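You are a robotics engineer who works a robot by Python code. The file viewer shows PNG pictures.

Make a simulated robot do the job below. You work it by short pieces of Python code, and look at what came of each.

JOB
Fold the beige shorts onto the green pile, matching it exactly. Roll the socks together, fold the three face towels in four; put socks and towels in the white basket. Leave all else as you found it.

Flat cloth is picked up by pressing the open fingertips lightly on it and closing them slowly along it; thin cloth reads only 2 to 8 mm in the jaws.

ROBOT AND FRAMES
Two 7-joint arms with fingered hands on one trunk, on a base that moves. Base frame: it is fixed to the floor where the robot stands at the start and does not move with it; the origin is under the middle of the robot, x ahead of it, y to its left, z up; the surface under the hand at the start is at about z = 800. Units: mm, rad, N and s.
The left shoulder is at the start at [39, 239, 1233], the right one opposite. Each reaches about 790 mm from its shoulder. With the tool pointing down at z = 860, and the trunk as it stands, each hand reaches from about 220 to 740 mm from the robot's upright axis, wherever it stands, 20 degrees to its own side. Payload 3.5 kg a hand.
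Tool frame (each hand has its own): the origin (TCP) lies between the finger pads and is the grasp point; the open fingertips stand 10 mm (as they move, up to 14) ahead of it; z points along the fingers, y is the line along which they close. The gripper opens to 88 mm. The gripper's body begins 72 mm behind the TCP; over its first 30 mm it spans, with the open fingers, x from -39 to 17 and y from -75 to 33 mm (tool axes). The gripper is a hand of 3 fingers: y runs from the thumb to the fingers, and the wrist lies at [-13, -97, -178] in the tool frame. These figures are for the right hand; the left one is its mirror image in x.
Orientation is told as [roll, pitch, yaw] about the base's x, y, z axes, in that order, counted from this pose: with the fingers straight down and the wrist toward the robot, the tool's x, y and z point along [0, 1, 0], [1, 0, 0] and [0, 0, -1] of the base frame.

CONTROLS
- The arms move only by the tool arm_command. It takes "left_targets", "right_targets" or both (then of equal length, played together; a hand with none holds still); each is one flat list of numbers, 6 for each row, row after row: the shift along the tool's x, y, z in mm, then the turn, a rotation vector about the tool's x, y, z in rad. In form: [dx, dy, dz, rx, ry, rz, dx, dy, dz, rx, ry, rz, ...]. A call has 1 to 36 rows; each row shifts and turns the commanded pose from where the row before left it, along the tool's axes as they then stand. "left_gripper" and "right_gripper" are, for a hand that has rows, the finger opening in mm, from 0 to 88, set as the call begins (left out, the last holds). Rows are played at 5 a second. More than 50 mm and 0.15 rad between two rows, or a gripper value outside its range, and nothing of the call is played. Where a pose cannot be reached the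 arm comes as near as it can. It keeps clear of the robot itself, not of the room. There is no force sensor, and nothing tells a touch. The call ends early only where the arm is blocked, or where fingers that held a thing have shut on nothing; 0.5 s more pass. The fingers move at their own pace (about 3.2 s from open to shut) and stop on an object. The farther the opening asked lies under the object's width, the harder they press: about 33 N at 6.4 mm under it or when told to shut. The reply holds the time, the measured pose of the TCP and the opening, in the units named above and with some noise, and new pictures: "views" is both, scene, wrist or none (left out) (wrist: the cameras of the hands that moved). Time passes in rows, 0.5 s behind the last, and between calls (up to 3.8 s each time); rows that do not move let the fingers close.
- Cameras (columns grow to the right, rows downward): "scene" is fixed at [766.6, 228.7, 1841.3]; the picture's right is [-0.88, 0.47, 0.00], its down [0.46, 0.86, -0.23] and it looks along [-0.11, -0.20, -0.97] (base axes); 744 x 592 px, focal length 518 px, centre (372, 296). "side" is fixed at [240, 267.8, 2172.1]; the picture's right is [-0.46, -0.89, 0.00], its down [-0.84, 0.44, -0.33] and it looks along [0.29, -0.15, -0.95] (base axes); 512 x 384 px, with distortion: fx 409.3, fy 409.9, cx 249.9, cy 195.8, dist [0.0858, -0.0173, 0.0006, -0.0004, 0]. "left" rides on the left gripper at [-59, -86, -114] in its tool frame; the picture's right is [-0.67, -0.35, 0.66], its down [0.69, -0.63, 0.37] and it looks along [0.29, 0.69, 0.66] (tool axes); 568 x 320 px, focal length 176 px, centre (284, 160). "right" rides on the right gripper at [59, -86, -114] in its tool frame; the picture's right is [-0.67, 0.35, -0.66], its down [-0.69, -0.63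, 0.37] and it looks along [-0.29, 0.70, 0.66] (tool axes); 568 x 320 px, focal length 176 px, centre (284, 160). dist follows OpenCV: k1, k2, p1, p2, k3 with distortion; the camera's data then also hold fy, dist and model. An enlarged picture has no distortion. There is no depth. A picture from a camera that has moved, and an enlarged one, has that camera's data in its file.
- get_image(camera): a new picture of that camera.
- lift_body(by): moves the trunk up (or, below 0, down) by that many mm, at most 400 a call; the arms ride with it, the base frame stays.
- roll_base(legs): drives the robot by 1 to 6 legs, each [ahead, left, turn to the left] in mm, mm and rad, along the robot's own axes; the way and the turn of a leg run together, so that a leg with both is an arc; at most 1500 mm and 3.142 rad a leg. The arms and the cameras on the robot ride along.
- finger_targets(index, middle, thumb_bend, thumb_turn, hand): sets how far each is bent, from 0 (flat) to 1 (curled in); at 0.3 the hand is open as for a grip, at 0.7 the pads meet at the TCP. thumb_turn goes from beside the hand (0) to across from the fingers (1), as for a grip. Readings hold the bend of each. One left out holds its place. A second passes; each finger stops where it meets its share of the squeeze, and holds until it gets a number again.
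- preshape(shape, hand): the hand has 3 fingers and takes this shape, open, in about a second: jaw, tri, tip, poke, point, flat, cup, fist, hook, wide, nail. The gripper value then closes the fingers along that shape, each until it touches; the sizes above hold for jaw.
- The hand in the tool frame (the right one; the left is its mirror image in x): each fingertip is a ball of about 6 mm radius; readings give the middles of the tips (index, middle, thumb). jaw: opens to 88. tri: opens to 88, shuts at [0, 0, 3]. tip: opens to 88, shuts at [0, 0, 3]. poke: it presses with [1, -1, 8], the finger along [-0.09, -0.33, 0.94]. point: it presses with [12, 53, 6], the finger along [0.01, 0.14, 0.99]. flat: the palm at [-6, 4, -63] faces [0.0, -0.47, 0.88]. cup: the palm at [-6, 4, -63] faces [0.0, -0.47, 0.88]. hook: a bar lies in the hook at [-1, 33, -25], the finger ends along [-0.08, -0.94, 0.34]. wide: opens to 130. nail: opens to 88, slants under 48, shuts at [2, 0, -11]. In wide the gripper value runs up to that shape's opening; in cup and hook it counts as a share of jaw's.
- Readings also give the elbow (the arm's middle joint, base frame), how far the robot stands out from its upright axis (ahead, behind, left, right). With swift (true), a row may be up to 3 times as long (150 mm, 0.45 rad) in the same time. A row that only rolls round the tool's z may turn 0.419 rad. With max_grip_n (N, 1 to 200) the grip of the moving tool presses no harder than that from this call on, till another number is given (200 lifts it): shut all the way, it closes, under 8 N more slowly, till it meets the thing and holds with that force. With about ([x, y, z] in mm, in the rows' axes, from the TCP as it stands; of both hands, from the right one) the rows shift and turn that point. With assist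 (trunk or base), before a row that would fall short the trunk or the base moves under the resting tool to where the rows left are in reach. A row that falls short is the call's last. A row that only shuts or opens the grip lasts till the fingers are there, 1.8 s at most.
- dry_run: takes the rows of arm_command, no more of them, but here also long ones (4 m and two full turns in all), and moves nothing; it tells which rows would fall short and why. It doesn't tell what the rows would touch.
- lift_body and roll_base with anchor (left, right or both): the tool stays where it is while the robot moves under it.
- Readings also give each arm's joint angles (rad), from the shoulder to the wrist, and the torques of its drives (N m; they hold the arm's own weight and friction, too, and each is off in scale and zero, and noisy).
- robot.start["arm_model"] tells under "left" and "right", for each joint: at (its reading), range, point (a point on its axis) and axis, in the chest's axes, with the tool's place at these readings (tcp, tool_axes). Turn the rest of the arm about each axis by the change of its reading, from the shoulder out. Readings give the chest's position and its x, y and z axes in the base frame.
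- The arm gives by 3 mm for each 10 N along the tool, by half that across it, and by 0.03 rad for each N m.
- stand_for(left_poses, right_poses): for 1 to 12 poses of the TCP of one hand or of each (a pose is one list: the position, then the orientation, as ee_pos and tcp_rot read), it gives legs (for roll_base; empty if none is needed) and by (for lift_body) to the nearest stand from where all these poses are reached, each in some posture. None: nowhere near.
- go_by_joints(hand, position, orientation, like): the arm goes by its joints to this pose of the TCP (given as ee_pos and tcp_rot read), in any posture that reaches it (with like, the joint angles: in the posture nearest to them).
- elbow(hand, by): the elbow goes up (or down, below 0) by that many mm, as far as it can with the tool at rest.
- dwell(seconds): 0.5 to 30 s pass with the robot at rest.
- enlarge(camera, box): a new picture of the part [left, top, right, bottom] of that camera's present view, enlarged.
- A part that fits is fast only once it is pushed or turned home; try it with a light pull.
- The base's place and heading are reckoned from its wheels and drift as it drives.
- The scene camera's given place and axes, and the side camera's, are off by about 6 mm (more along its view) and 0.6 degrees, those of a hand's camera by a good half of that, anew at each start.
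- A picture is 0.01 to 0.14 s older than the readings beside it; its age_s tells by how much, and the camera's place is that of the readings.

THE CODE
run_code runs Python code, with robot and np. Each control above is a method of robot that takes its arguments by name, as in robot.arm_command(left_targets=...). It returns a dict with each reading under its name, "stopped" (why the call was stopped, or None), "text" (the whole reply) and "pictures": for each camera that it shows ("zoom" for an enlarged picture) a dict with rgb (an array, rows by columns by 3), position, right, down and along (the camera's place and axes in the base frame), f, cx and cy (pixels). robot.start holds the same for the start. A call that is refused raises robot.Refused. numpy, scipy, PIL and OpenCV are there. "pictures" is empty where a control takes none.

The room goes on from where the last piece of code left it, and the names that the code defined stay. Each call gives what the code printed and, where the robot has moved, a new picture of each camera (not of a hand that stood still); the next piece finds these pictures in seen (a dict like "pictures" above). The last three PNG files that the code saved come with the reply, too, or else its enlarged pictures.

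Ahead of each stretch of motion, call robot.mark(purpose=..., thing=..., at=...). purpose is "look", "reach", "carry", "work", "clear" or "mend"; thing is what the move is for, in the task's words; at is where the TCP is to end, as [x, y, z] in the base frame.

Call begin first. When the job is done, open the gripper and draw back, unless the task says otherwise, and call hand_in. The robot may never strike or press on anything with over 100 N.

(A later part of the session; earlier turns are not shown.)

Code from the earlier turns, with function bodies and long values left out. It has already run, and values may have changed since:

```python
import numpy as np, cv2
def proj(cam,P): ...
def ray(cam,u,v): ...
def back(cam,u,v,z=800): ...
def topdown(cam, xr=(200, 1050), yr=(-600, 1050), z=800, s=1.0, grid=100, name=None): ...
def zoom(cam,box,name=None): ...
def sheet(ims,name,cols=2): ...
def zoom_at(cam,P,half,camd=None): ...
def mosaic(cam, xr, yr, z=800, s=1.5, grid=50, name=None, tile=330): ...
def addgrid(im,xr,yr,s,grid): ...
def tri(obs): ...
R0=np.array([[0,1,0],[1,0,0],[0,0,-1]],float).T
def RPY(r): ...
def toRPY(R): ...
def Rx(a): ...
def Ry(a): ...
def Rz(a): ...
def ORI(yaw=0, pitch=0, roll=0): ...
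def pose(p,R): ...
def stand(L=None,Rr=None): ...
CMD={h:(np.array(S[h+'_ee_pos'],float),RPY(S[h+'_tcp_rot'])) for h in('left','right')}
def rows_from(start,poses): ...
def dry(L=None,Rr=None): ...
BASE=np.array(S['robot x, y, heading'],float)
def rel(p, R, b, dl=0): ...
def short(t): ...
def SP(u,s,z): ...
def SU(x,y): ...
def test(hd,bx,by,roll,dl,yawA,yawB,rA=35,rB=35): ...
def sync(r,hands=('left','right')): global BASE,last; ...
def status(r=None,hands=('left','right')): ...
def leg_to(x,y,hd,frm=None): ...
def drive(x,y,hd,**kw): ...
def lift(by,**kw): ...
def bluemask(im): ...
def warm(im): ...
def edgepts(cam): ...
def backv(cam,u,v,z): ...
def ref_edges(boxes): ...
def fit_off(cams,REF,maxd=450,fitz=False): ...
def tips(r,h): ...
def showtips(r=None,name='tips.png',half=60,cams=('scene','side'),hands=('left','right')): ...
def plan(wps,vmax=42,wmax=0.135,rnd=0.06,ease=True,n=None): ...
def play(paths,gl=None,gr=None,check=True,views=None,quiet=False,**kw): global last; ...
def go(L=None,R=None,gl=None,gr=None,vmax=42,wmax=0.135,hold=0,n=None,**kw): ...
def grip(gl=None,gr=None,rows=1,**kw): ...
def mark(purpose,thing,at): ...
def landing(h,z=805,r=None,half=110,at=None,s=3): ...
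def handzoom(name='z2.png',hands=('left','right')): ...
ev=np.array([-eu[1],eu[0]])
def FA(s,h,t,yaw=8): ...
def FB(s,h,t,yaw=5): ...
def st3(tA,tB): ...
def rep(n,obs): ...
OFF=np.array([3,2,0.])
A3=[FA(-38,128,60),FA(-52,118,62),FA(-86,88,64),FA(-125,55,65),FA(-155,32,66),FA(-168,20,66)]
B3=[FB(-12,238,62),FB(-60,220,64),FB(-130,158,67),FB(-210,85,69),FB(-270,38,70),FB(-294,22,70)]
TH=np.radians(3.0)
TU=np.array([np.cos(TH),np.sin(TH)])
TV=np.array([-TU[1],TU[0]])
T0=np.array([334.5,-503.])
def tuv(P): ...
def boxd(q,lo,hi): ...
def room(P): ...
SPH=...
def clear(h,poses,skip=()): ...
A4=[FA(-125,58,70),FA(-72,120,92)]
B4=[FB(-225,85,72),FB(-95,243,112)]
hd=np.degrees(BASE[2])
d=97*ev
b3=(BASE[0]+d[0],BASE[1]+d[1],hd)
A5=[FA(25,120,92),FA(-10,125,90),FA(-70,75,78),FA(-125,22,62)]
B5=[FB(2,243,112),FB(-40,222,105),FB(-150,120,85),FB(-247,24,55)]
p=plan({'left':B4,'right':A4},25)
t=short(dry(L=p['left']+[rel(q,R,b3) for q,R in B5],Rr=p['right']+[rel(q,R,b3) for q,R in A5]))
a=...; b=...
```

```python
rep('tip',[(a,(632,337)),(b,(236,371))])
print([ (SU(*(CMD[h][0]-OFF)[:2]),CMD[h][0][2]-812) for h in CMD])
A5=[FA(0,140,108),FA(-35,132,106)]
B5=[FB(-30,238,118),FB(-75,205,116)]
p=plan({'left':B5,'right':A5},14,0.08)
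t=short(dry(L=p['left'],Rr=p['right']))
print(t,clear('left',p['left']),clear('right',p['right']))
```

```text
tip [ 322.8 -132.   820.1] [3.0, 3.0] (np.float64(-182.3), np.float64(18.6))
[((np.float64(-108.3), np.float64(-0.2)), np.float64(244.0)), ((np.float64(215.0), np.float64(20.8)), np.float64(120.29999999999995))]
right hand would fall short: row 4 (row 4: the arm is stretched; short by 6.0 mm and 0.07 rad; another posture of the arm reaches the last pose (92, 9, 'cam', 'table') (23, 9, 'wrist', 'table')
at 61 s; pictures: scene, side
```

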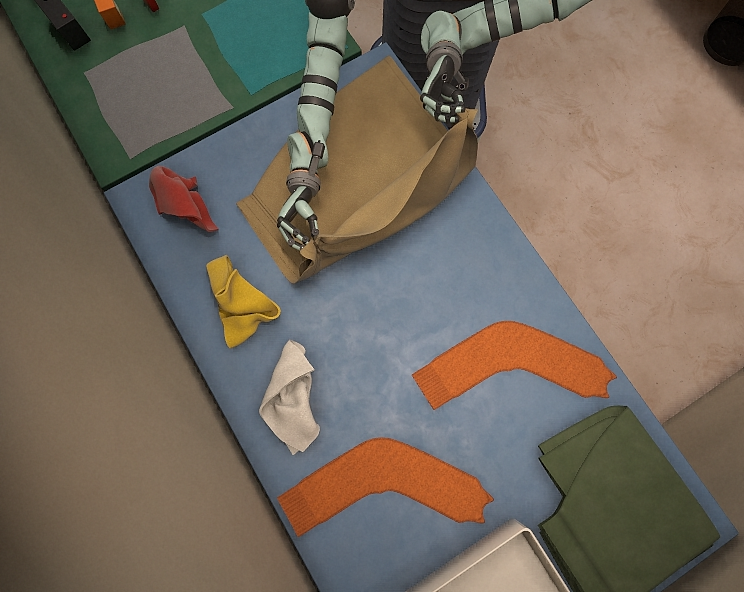

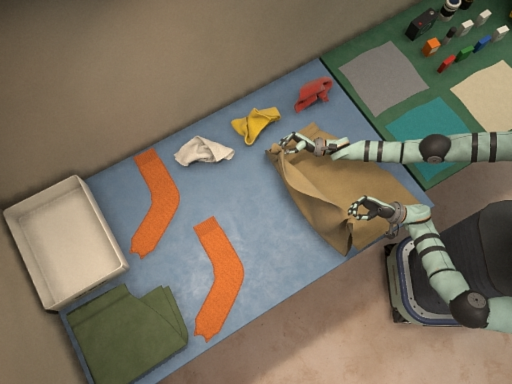

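```python
A5=[FA(-5,138,98),FA(-35,134,105)]
B5=[FB(-35,243,116),FB(-62,232,118)]
p=plan({'left':B5,'right':A5},11,0.08)
print(clear('left',p['left']),clear('right',p['right']))
mark('work','beige shorts',FB(-250,24,55)[0])
r=play(p)
a=zoom('scene',[220,30,520,290]); b=zoom('side',[265,110,440,260])
sheet([a['rgb'],b['rgb']],'z1.png')
```

```text
(116, 7, 'cam', 'table') (27, 7, 'wrist', 'table')
t 63.2 stopped None base [65.7, -670.3, 1.1] chest [75.0, -653.6, 1140.8]
left [406.6, -203.9, 1043.5] err [-0.5 -0.4 -0.5] rpy [1.178e+02 1.000e-01 4.800e+00] w 0.0 elbow [78.0, -268.0, 1083.0] tips [[-5.5, 8.6, 2.5], [8.8, -2.9, 3.8], [-4.0, -4.2, 1.0]]
right [725.1, -149.7, 947.3] err [-1.2 -2.3  1.3] rpy [105.3  -2.8   4.4] w 0.0 elbow [455.0, -539.0, 943.0] tips [[4.7, 0.7, 2.9], [-8.7, 4.5, 3.8], [-1.4, -13.3, 2.9]]
at 63 s; pictures: scene, right, left, side, z1.png
```

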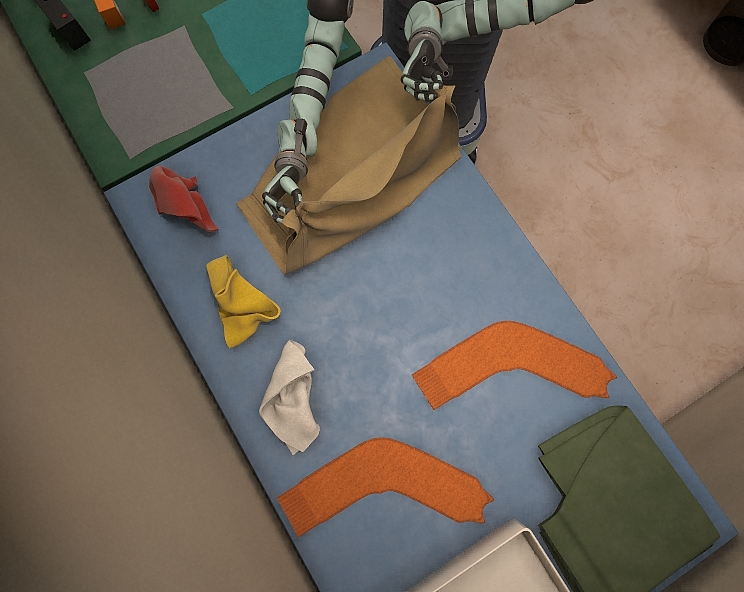

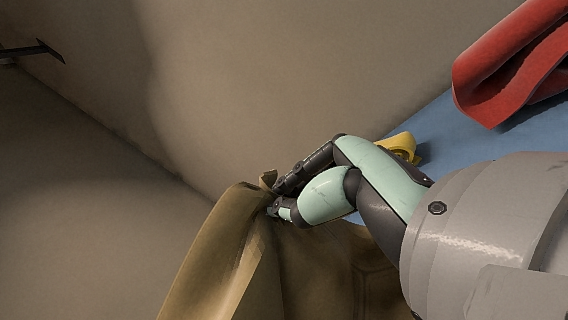

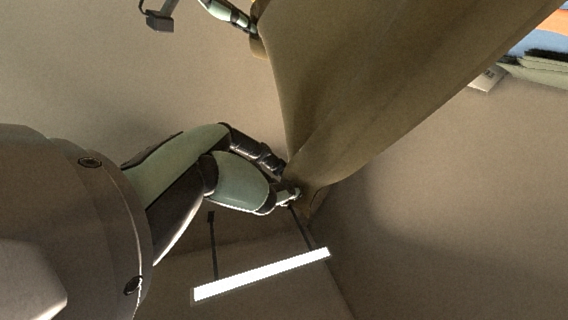

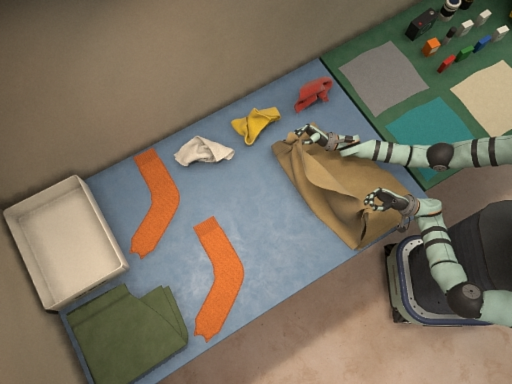

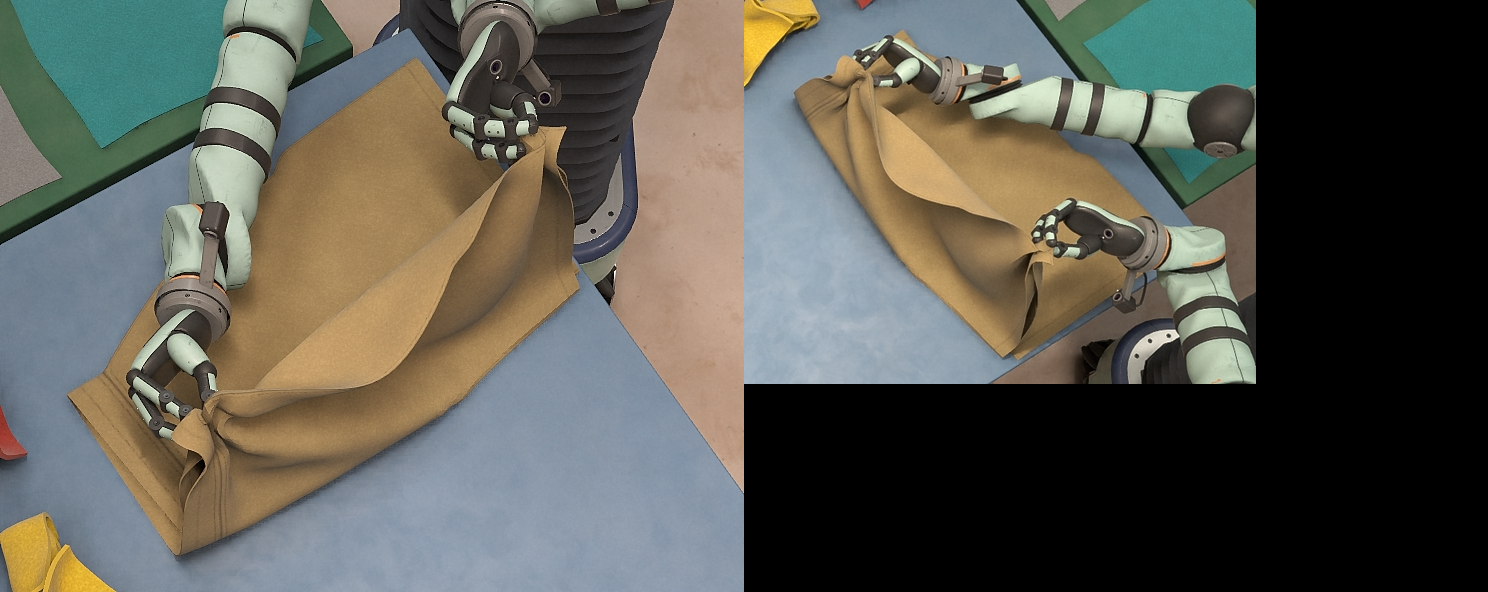

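```python
A5=[FA(-85,90,91),FA(-128,48,77)]
B5=[FB(-135,160,110),FB(-228,68,78)]
p=plan({'left':B5,'right':A5},18,0.1)
print(clear('left',p['left']),clear('right',p['right']))
r=play(p)
SH1=mosaic('scene',(270,870),(-550,50),z=806,s=1.6,name='shorts.png')
a=zoom('scene',[220,30,520,290]); b=zoom('side',[265,110,440,260])
sheet([a['rgb'],b['rgb']],'z1.png')
```

```text
(24, 14, 'cam', 'table') (26, 6, 'wrist', 'table')
t 67.7 stopped None base [65.7, -670.3, 1.1] chest [75.4, -655.0, 1140.6]
left [421.5, -369.8, 880.2] err [-0.6 -1.   0.2] rpy [77.8 -0.1  4.9] w 0.0 elbow [106.0, -383.0, 969.0] tips [[-5.5, 9.4, 2.2], [8.8, -2.9, 3.8], [-4.0, -4.2, 1.0]]
right [733.2, -241.6, 860.9] err [-1.5 -1.6  0.9] rpy [77.  -3.   5.8] w 0.0 elbow [519.0, -681.0, 924.0] tips [[4.7, 0.7, 2.9], [-8.7, 4.5, 3.8], [-1.4, -13.3, 2.9]]
at 68 s; pictures: scene, right, left, side, shorts.png, z1.png
```

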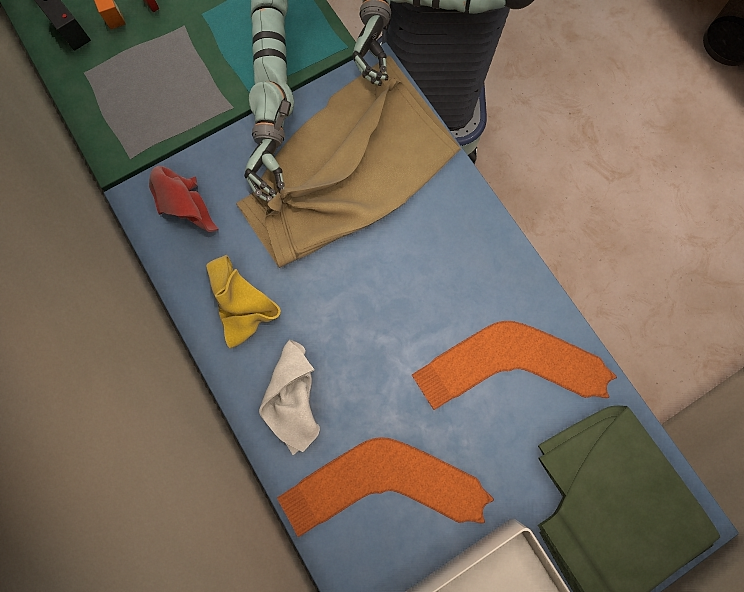

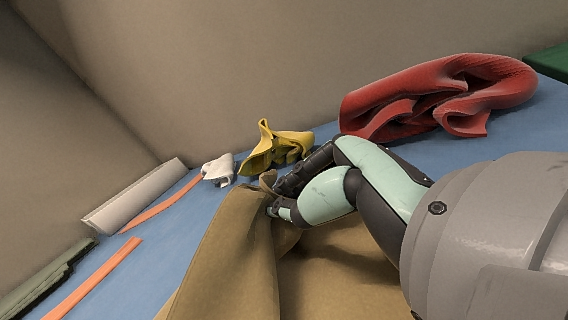

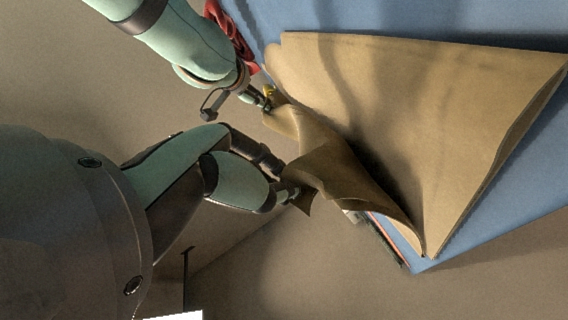

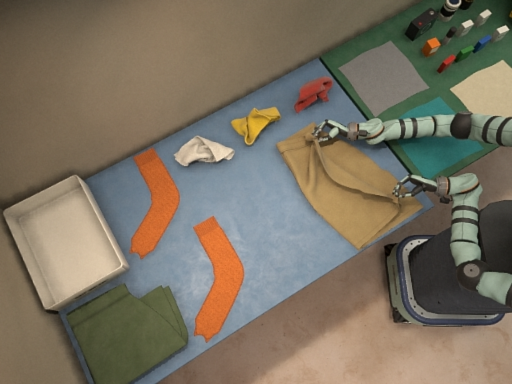

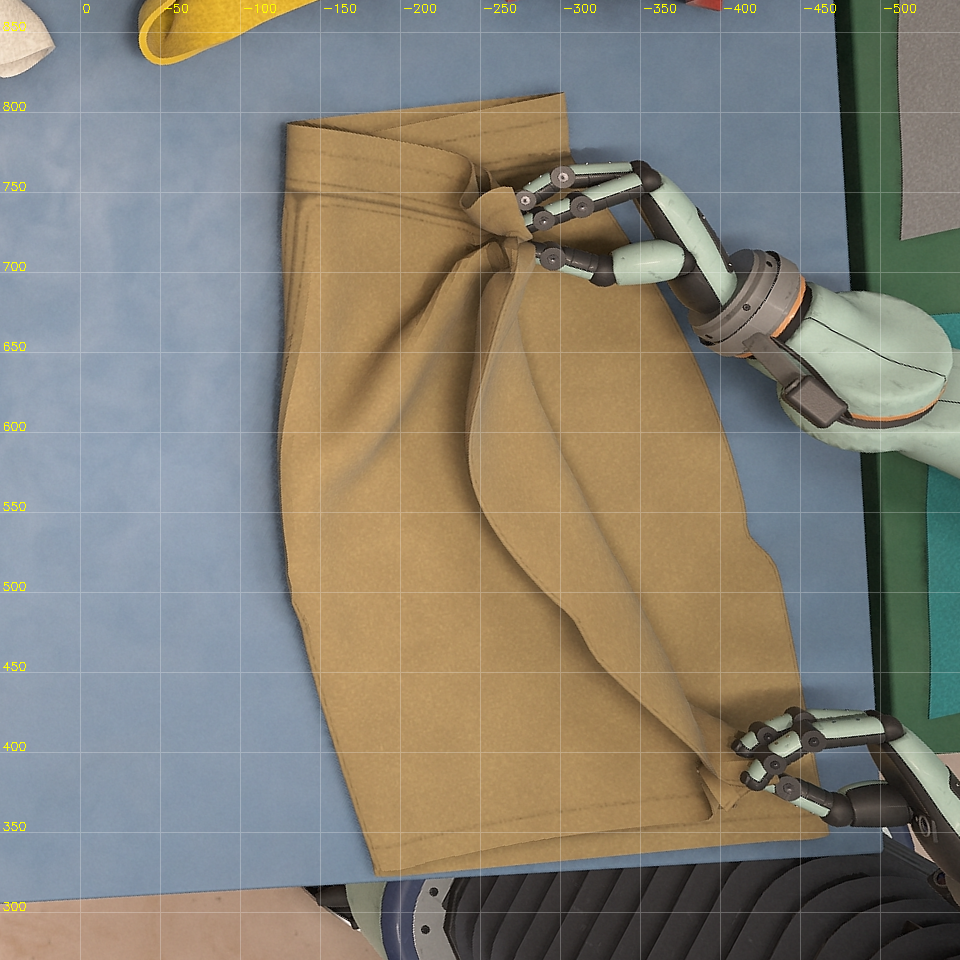

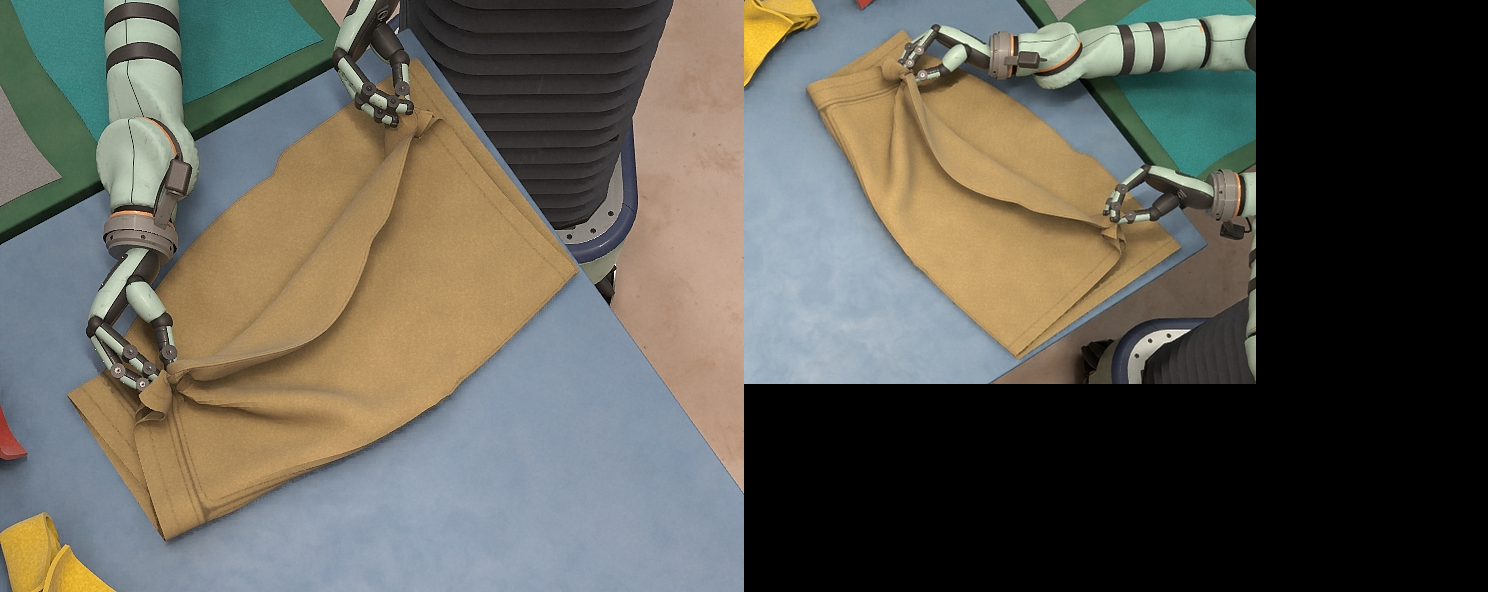

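```python
uA=221
A5=[FA(-152,24,68)]
B5=[FB(-272,28,58)]
p=plan({'left':B5,'right':A5},12,0.09)
print(clear('left',p['left']),clear('right',p['right']))
r=play(p)
mark('clear','beige shorts',FB(-300,70,45)[0])
r=grip(gl=60,gr=60,rows=9)
SH1=mosaic('scene',(270,870),(-550,50),z=806,s=1.6,name='shorts.png')
```

```text
(24, 0, 'cam', 'table') (22, 6, 'wrist', 'table2')
t 70.1 stopped None base [65.7, -670.3, 1.1] chest [75.3, -655.3, 1141.1]
left [425.3, -412.0, 840.0] err [-0.8  0.7  0. ] rpy [58.  -0.1  4.9] w 0.0 elbow [115.0, -386.0, 980.0] tips [[-5.5, 9.4, 2.2], [8.8, -2.9, 3.8], [-4.6, -3.6, 0.7]]
right [741.3, -265.8, 837.2] err [-1.6 -2.5  1.2] rpy [67.8 -2.6  6.1] w 0.0 elbow [548.0, -704.0, 954.0] tips [[4.7, 0.7, 2.9], [-8.7, 4.5, 3.8], [-1.4, -13.3, 2.9]]
t 72.7 stopped None base [65.7, -670.3, 1.1] chest [75.3, -655.5, 1141.0]
left [425.3, -412.0, 840.2] err [-0.8  0.7  0.2] rpy [58.  -0.1  4.9] w 59.2 elbow [116.0, -386.0, 980.0] tips [[-4.4, 35.8, 2.6], [9.6, 36.0, 3.3], [-0.6, -37.1, 1.8]]
right [741.3, -265.9, 837.2] err [-1.6 -2.6  1.2] rpy [67.8 -2.6  6.1] w 59.5 elbow [548.0, -704.0, 954.0] tips [[5.2, 36.3, 3.0], [-9.0, 35.9, 3.1], [0.6, -37.2, 2.2]]
at 73 s; pictures: scene, right, left, side, shorts.png
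```

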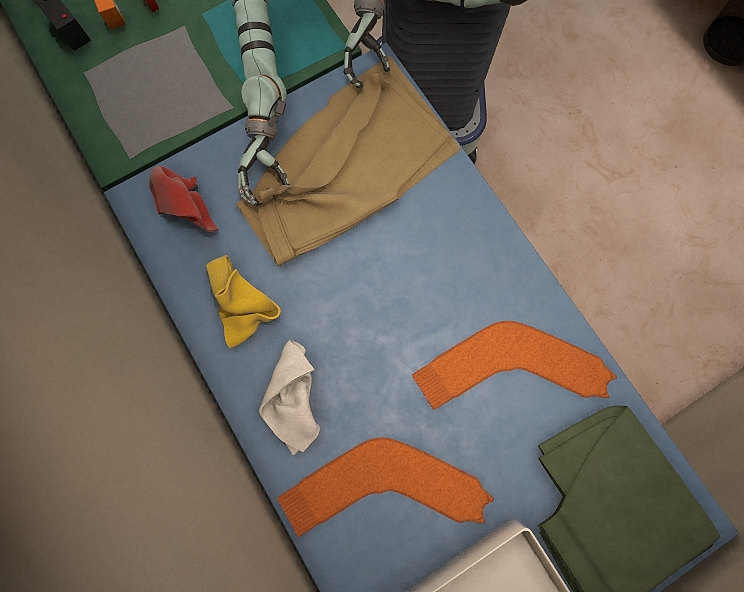

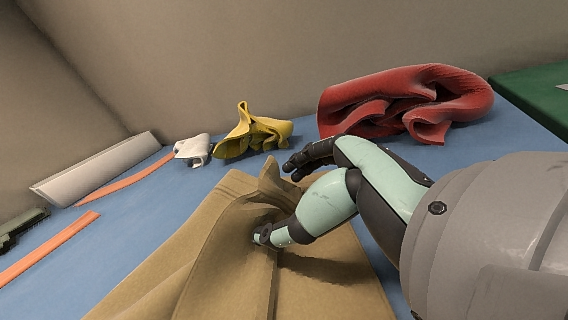

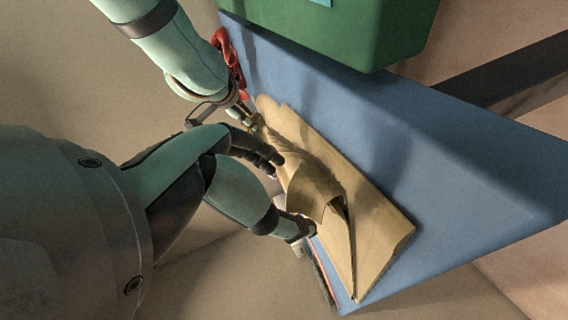

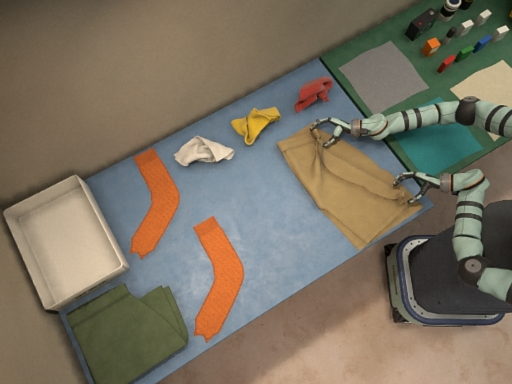

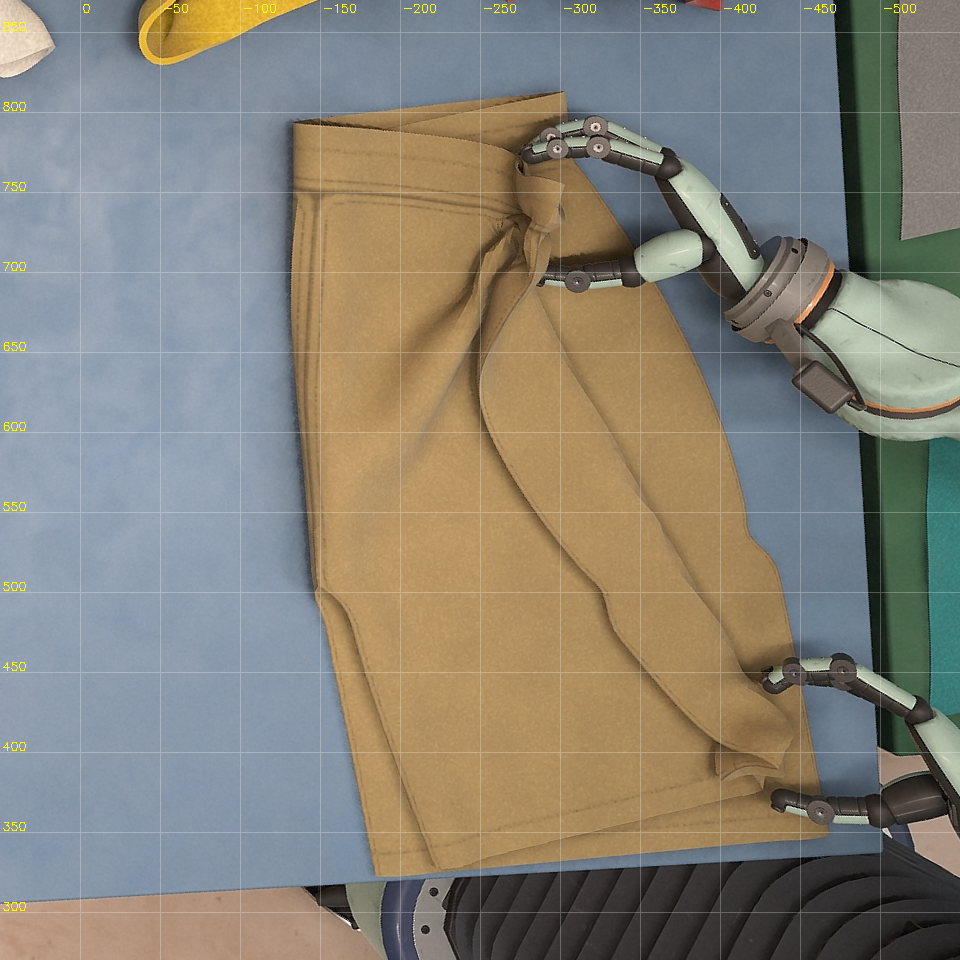

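```python
A_=[740,-275,825];B_=[410,-420,825]
ims=[zoom_at('scene',A_,80),zoom_at('scene',B_,80),zoom_at('side',A_,80),zoom_at('side',B_,80)]
sheet([i['rgb'] for i in ims],'z1.png')
h1=zoom('right',[140,135,380,320]); h2=zoom('left',[230,90,430,310])
sheet([h1['rgb'],h2['rgb']],'z2.png')
```

```text
at 73 s; pictures: z1.png, z2.png
```

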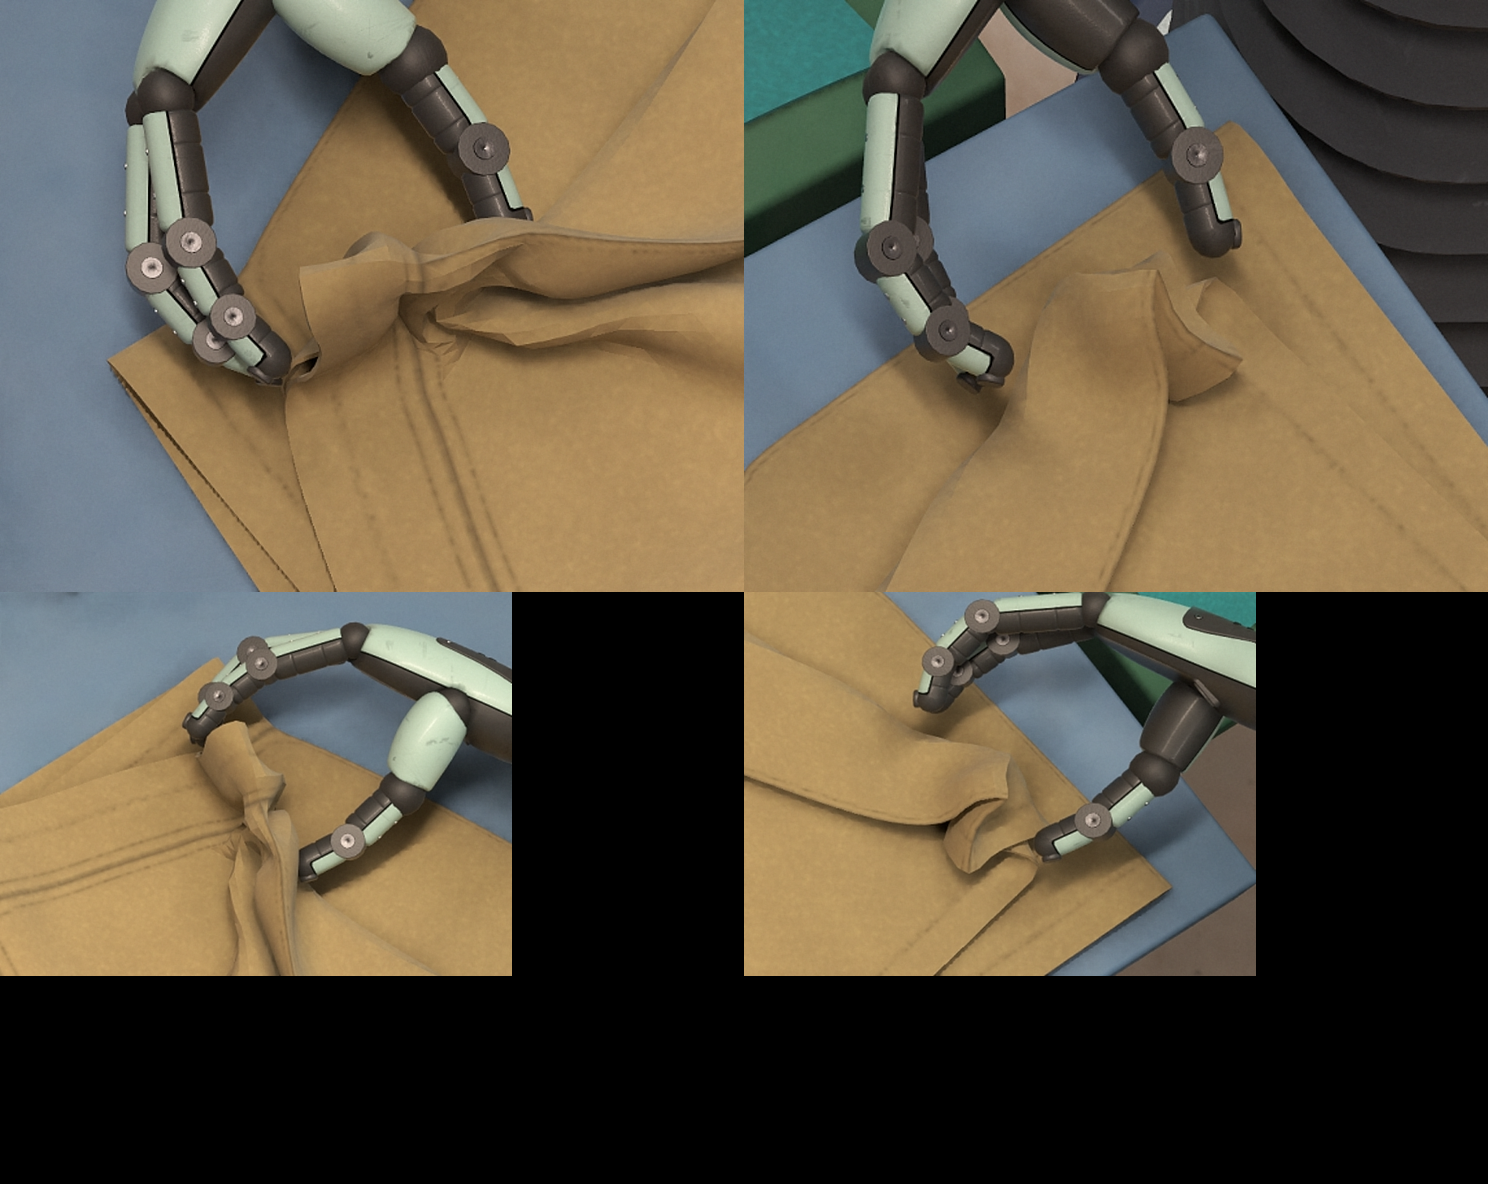

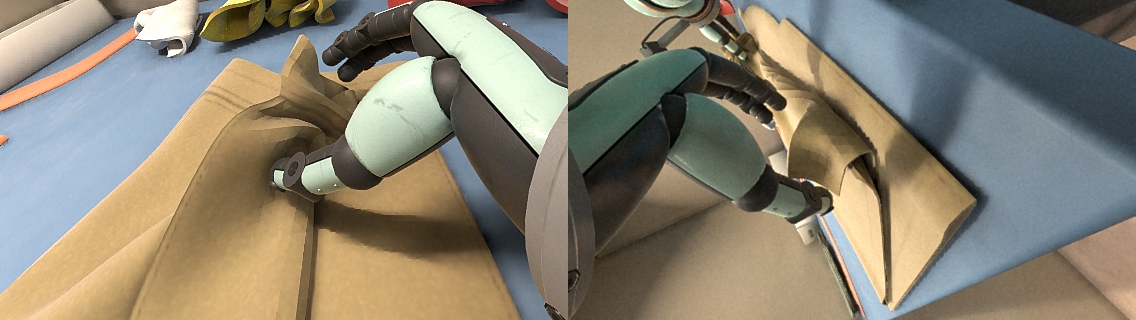

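```python
rep('waist corner',[(ims[0],(300,267)),(ims[2],(243,128)),(h1,(303,36))])
rep('  sc+hand',[(ims[0],(300,267)),(h1,(303,36))])
rep('band bottom',[(ims[0],(405,250)),(ims[2],(283,188)),(h1,(282,90))])
rep('waist edge',[(ims[0],(322,362)),(ims[2],(203,152)),(h1,(318,72))])
rep('hem corner',[(ims[1],(498,358)),(ims[3],(228,280)),(h2,(270,196))])
rep('  sc+hand',[(ims[1],(498,358)),(h2,(270,196))])
rep('hem pleat top',[(ims[1],(413,270)),(ims[3],(263,206)),(h2,(299,155))])
showtips(half=70,cams=('scene',))
```

```text
waist corner [ 753.9 -268.2  868.8] [2.6, 1.0, 2.0] (np.float64(234.7), np.float64(-156.1))
  sc+hand [ 753.6 -268.9  869.1] [2.2, 2.2] (np.float64(234.4), np.float64(-156.8))
band bottom [ 727.  -269.   858.7] [2.5, 2.6, 1.5] (np.float64(207.9), np.float64(-154.5))
waist edge [ 761.7 -258.2  839.1] [0.3, 1.8, 1.7] (np.float64(243.4), np.float64(-146.9))
hem corner [ 390.8 -388.8  825.9] [1.2, 4.2, 5.4] (np.float64(-137.8), np.float64(-243.3))
  sc+hand [ 393.2 -388.7  827. ] [3.2, 3.2] (np.float64(-135.4), np.float64(-243.4))
hem pleat top [ 399.4 -426.6  813.4] [7.3, 8.9, 4.4] (np.float64(-132.7), np.float64(-281.7))
at 73 s; pictures: tips.png
```

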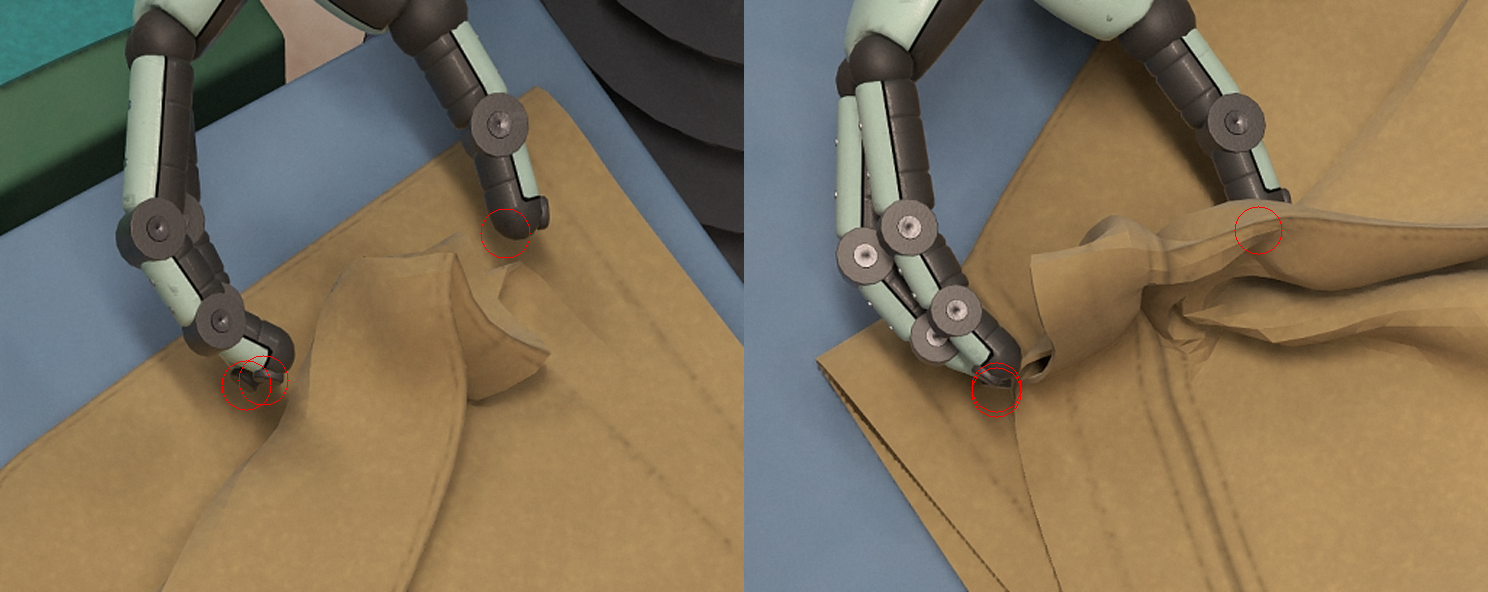

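```python
pL,RL=CMD['left']; pR,RR=CMD['right']
Rp=ORI(85,18); tipA=np.array([748,-264,858.])
Rs=ORI(28); s0=np.array([484,-298,0.])
L=[(pL+[0,-10,30],RL),(np.r_[s0[:2]+[-10,-40],885],Rz(15)@Rx(25)@R0),(np.r_[s0[:2],860],Rs),(np.r_[s0[:2],840],Rs)]
R=[(pR-RR[:,2]*38+[0,0,8],RR),(tipA+[0,-50,45],Rz(45)@Rx(25)@Ry(-10)@R0),(tipA-Rp[:,2]*45,Rp),(tipA-Rp[:,2]*25,Rp)]
p=plan({'left':L,'right':R},30)
print(len(p['left']),clear('left',p['left']),clear('right',p['right']))
mark('mend','beige shorts',tipA)
r=play(p,gl=86,gr=44)
a=zoom_at('scene',tipA,80); h1=zoom('right',[190,125,360,270]); b=zoom_at('side',tipA,80)
def dots(c,pts,rad=6):
    im=c['rgb'].copy()
    for t in pts:
        uv=proj(c,t)
        if np.isfinite(uv).all(): cv2.circle(im,(int(uv[0]),int(uv[1])),max(2,int(rad*c['f']/((np.array(t)-c['position'])@c['along']))),(255,0,0),1)
    return im
sheet([a['rgb'],landing('left',810),dots(h1,[tipA,[754,-268,869]],2),b['rgb']],'z1.png')
```

```text
17 (44, 0, 'cam', 'table2') (22, 0, 'wrist', 'table2')
t 76.5 stopped None base [65.7, -670.3, 1.1] chest [75.8, -654.4, 1141.2]
left [483.1, -297.5, 839.6] err [-0.9  0.5 -0.4] rpy [ 0.   0.1 28. ] w 86.0 elbow [108.0, -300.0, 1076.0] tips [[-4.8, 49.1, 2.2], [9.4, 48.8, 3.3], [0.4, -48.9, 1.7]]
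right [746.0, -274.1, 883.0] err [-1.3 -2.4  1.2] rpy [  0.1 -17.8  85.2] w 43.2 elbow [599.0, -625.0, 1174.0] tips [[5.8, 28.3, 4.0], [-8.6, 27.8, 3.2], [0.1, -28.5, 2.0]]
at 77 s; pictures: scene, right, left, side, z1.png
```

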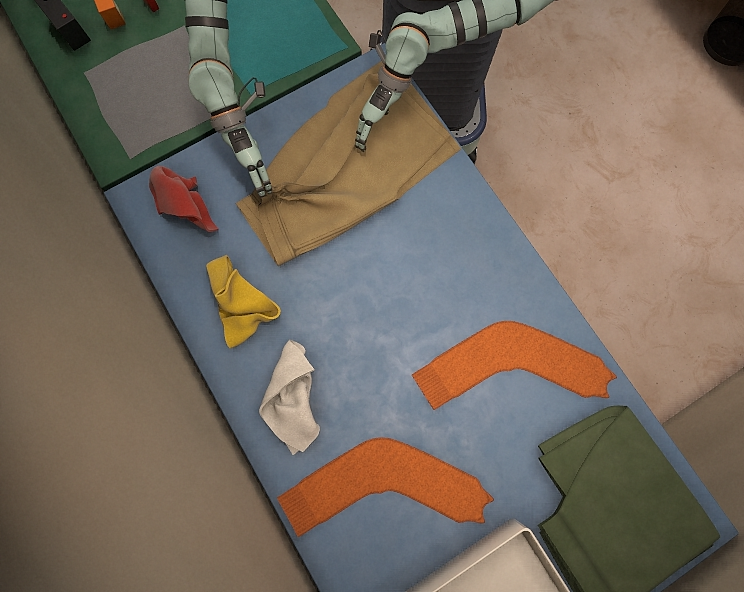

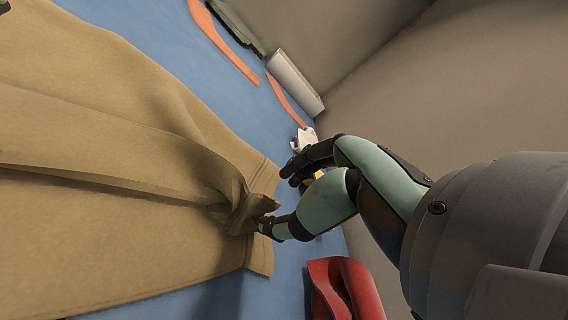

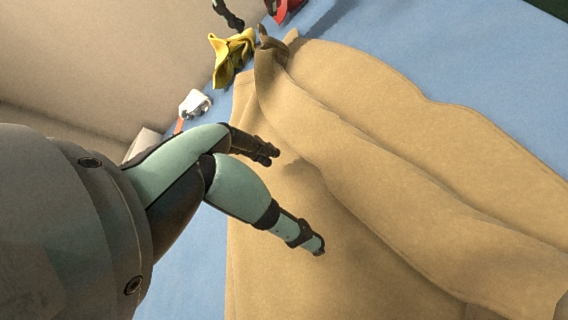

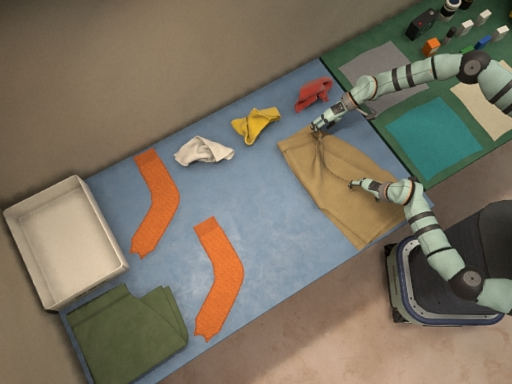

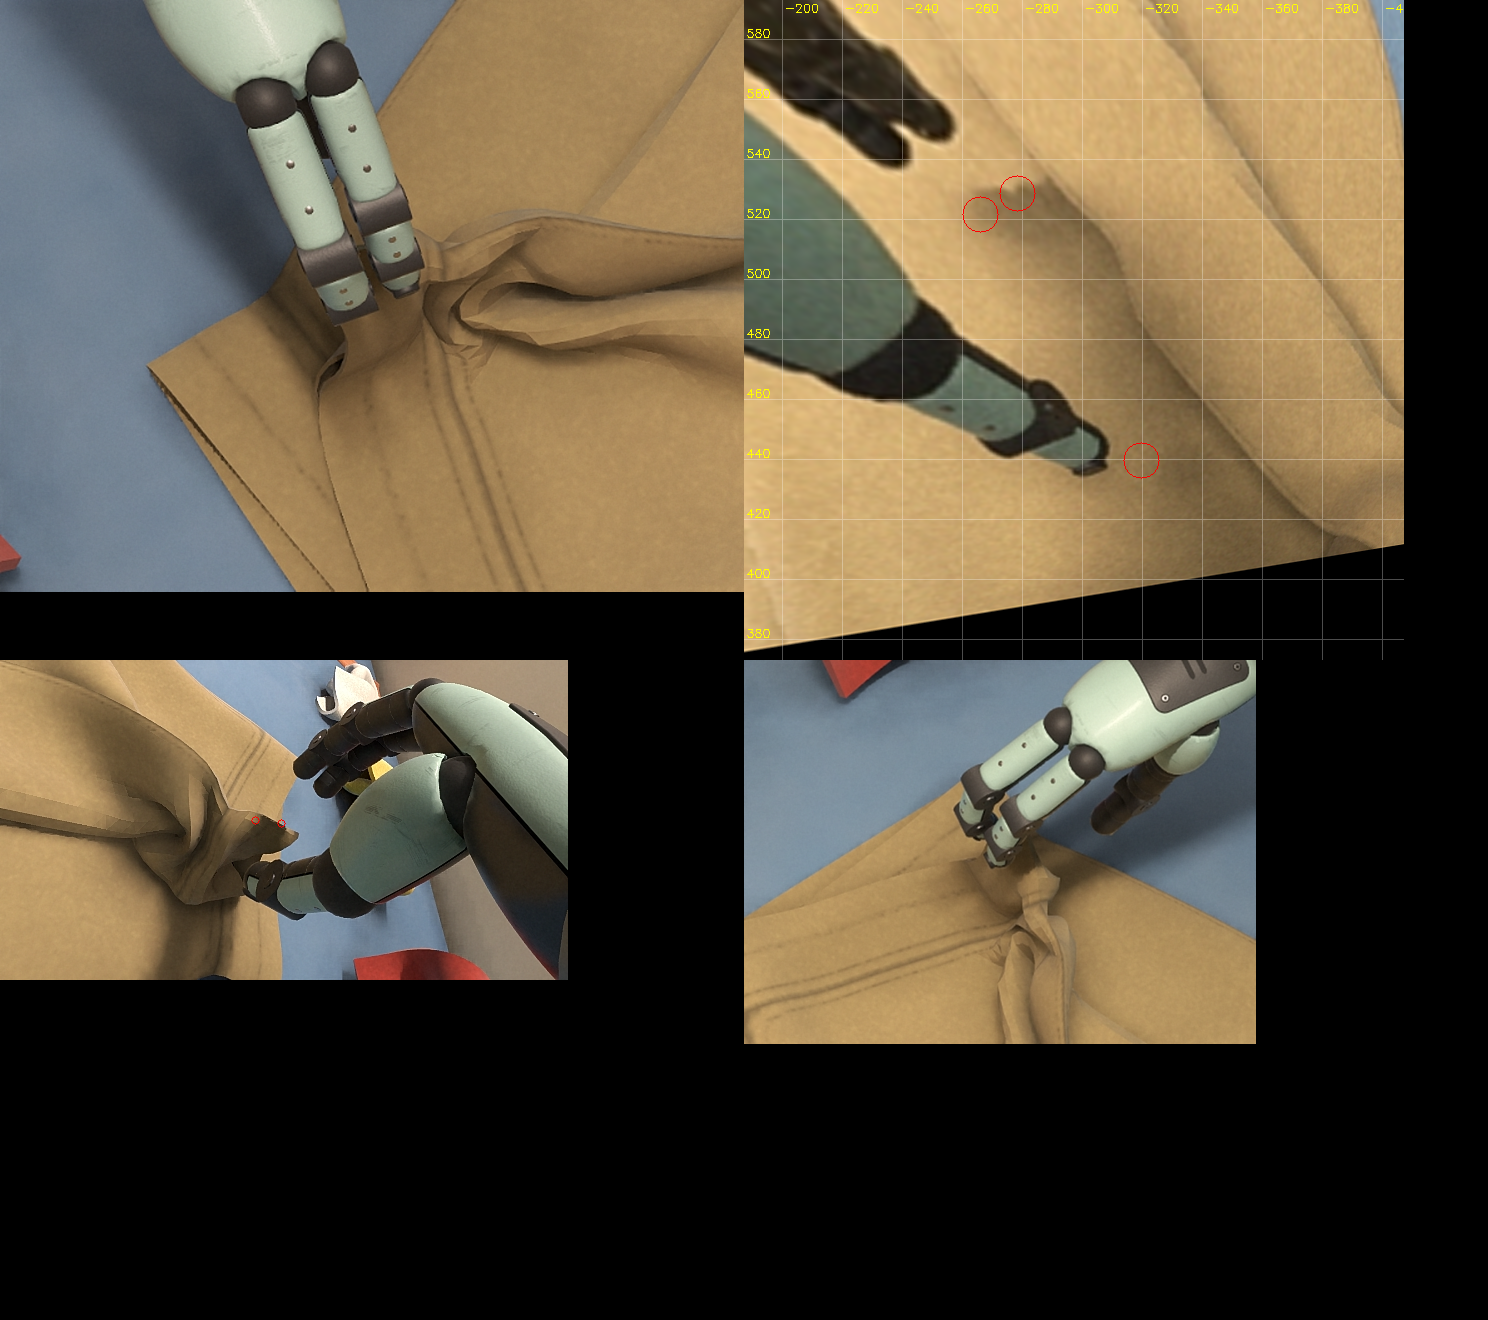

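```python
Rs=ORI(35); s0=np.array([486,-302,816.5])
r=go(L=[(s0,Rs)],R=[(tipA+[1,1,-1],Rp)],vmax=10,quiet=True)
r=grip(gr=0,rows=8)
sw=np.array([np.cos(np.radians(-60)),np.sin(np.radians(-60)),0])
mark('work','beige shorts',s0+sw*125)
r=go(L=[(s0+sw*60,Rs),(s0+sw*125+[0,0,1],ORI(25))],R=[(tipA+[10,-6,-1],Rp),(tipA+[28,-18,-3],Rp)],vmax=12)
SH1=mosaic('scene',(270,870),(-550,50),z=806,s=1.6,name='shorts.png')
handzoom()
```

```text
t 81.8 stopped None base [65.7, -670.3, 1.1] chest [75.9, -654.3, 1140.8]
right [748.0, -264.5, 858.4] err [-1.  -1.5  1.4] rpy [  0.1 -17.8  85.1] w 0.0 elbow [594.9, -610.0, 1150.0] tips [[5.4, 1.7, 2.7], [-8.9, 2.7, 3.7], [-0.8, -6.3, 3.0]]
Traceback (most recent call last):
  File "code40", line 7, in <module>
    r=go(L=[(s0+sw*60,Rs),(s0+sw*125+[0,0,1],ORI(25))],R=[(tipA+[10,-6,-1],Rp),(tipA+[28,-18,-3],Rp)],vmax=12)
  File "code16", line 45, in go
    return play(p,gl,gr,**kw)
  File "code16", line 30, in play
    if 'every row is in reach' not in t: raise RuntimeError(t)
                                         ^^^^^^^^^^^^^^^^^^^^^
RuntimeError: left hand would fall short: row 6, 7, 8, 9, 10, 11, 12 (row 6: the arm would meet the robot's body; short by 4.0 mm and 0.0 rad; no clear posture reaches the last pose from here; it does with the base 0.0 mm ahead and -100.0 to the left; it does with the tool turned by [0.227, -0.471, 0.0] rad about the base axes; with assist the robot looks for a place from which the rows are in reach)
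left fingertips at the last pose, as now bent (base frame): [[594.0, -394.0, 815.0], [588.0, -381.0, 814.0], [503.0, -431.0, 815.0]]
right fingertips at the last pose, as now bent (base frame): [[770.0, -280.0, 854.0], [784.0, -280.0, 853.0], [775.0, -289.0, 851.0]]
at 82 s; pictures: scene, right, left, side
```

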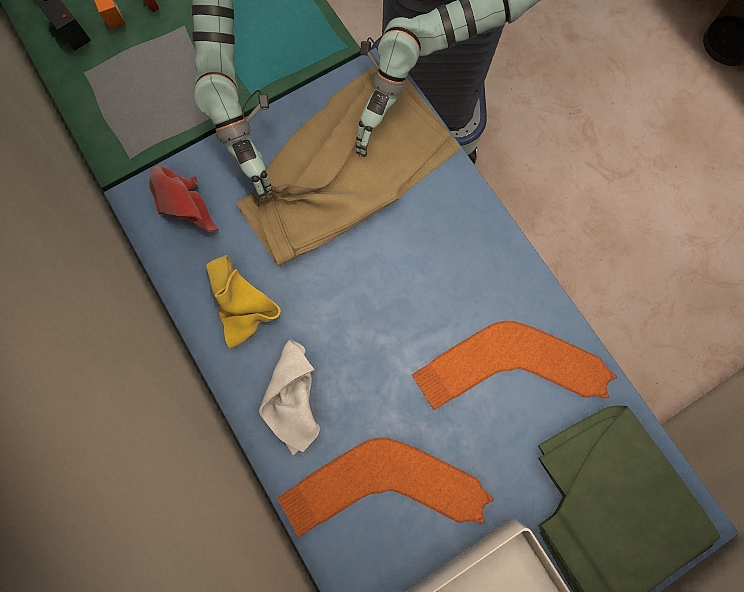

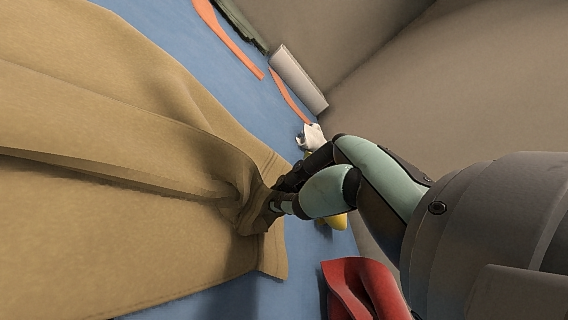

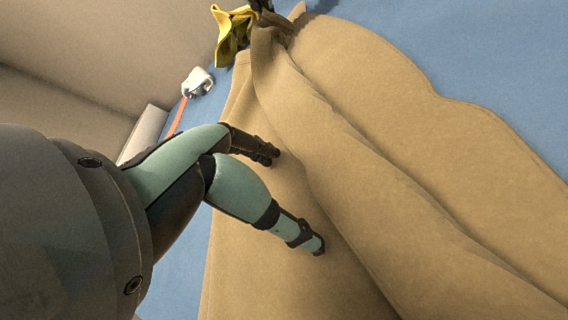

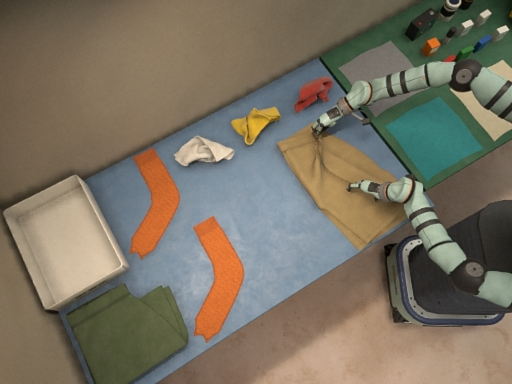

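```python
Rr_=[(tipA+[10,-6,-1],Rp),(tipA+[28,-18,-3],Rp)]
for ro in (-15,-25,-35):
    L_=[(s0+sw*60+[0,0,0.5],ORI(30,0,ro*0.6)),(s0+sw*125+[0,0,1],ORI(22,0,ro))]
    p=plan({'left':L_,'right':Rr_},12,0.08)
    t=short(dry(L=p['left'],Rr=p['right'])); print(ro,t)
    if 'every row' in t: break
if 'every row' in t:
    r=play(p)
    SH1=mosaic('scene',(270,870),(-550,50),z=806,s=1.6,name='shorts.png')
    SH2=mosaic('side',(270,870),(-550,50),z=806,s=1.6,name='shorts2.png')
```

```text
-15 left hand would fall short: row 10, 11, 12 (row 10: the arm would meet the robot's body; short by 6.0 mm and 0.017 rad; the last pose is in reach with the trunk moved by -100.0 mm
-25 left hand would fall short: row 12 (row 12: the arm would meet the robot's body; short by 4.0 mm and 0.017 rad; the last pose is in reach with the trunk moved by -100.0 mm
-35 every row is in reach
t 85.1 stopped None base [65.7, -670.3, 1.1] chest [75.5, -654.6, 1141.5]
left [549.5, -408.6, 817.1] err [ 1.   1.7 -0.4] rpy [-34.9  -0.2  22.3] w 86.0 elbow [139.0, -364.0, 1042.0] tips [[-5.1, 48.4, 3.0], [9.4, 48.8, 3.3], [0.4, -48.9, 1.7]]
right [774.4, -283.1, 856.4] err [-1.6 -1.1  1.4] rpy [  0.1 -17.8  85.1] w 0.0 elbow [596.0, -612.0, 1140.0] tips [[6.1, 2.5, 3.0], [-8.9, 2.7, 3.7], [-0.8, -6.3, 3.0]]
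at 85 s; pictures: scene, right, left, side, shorts.png, shorts2.png
```

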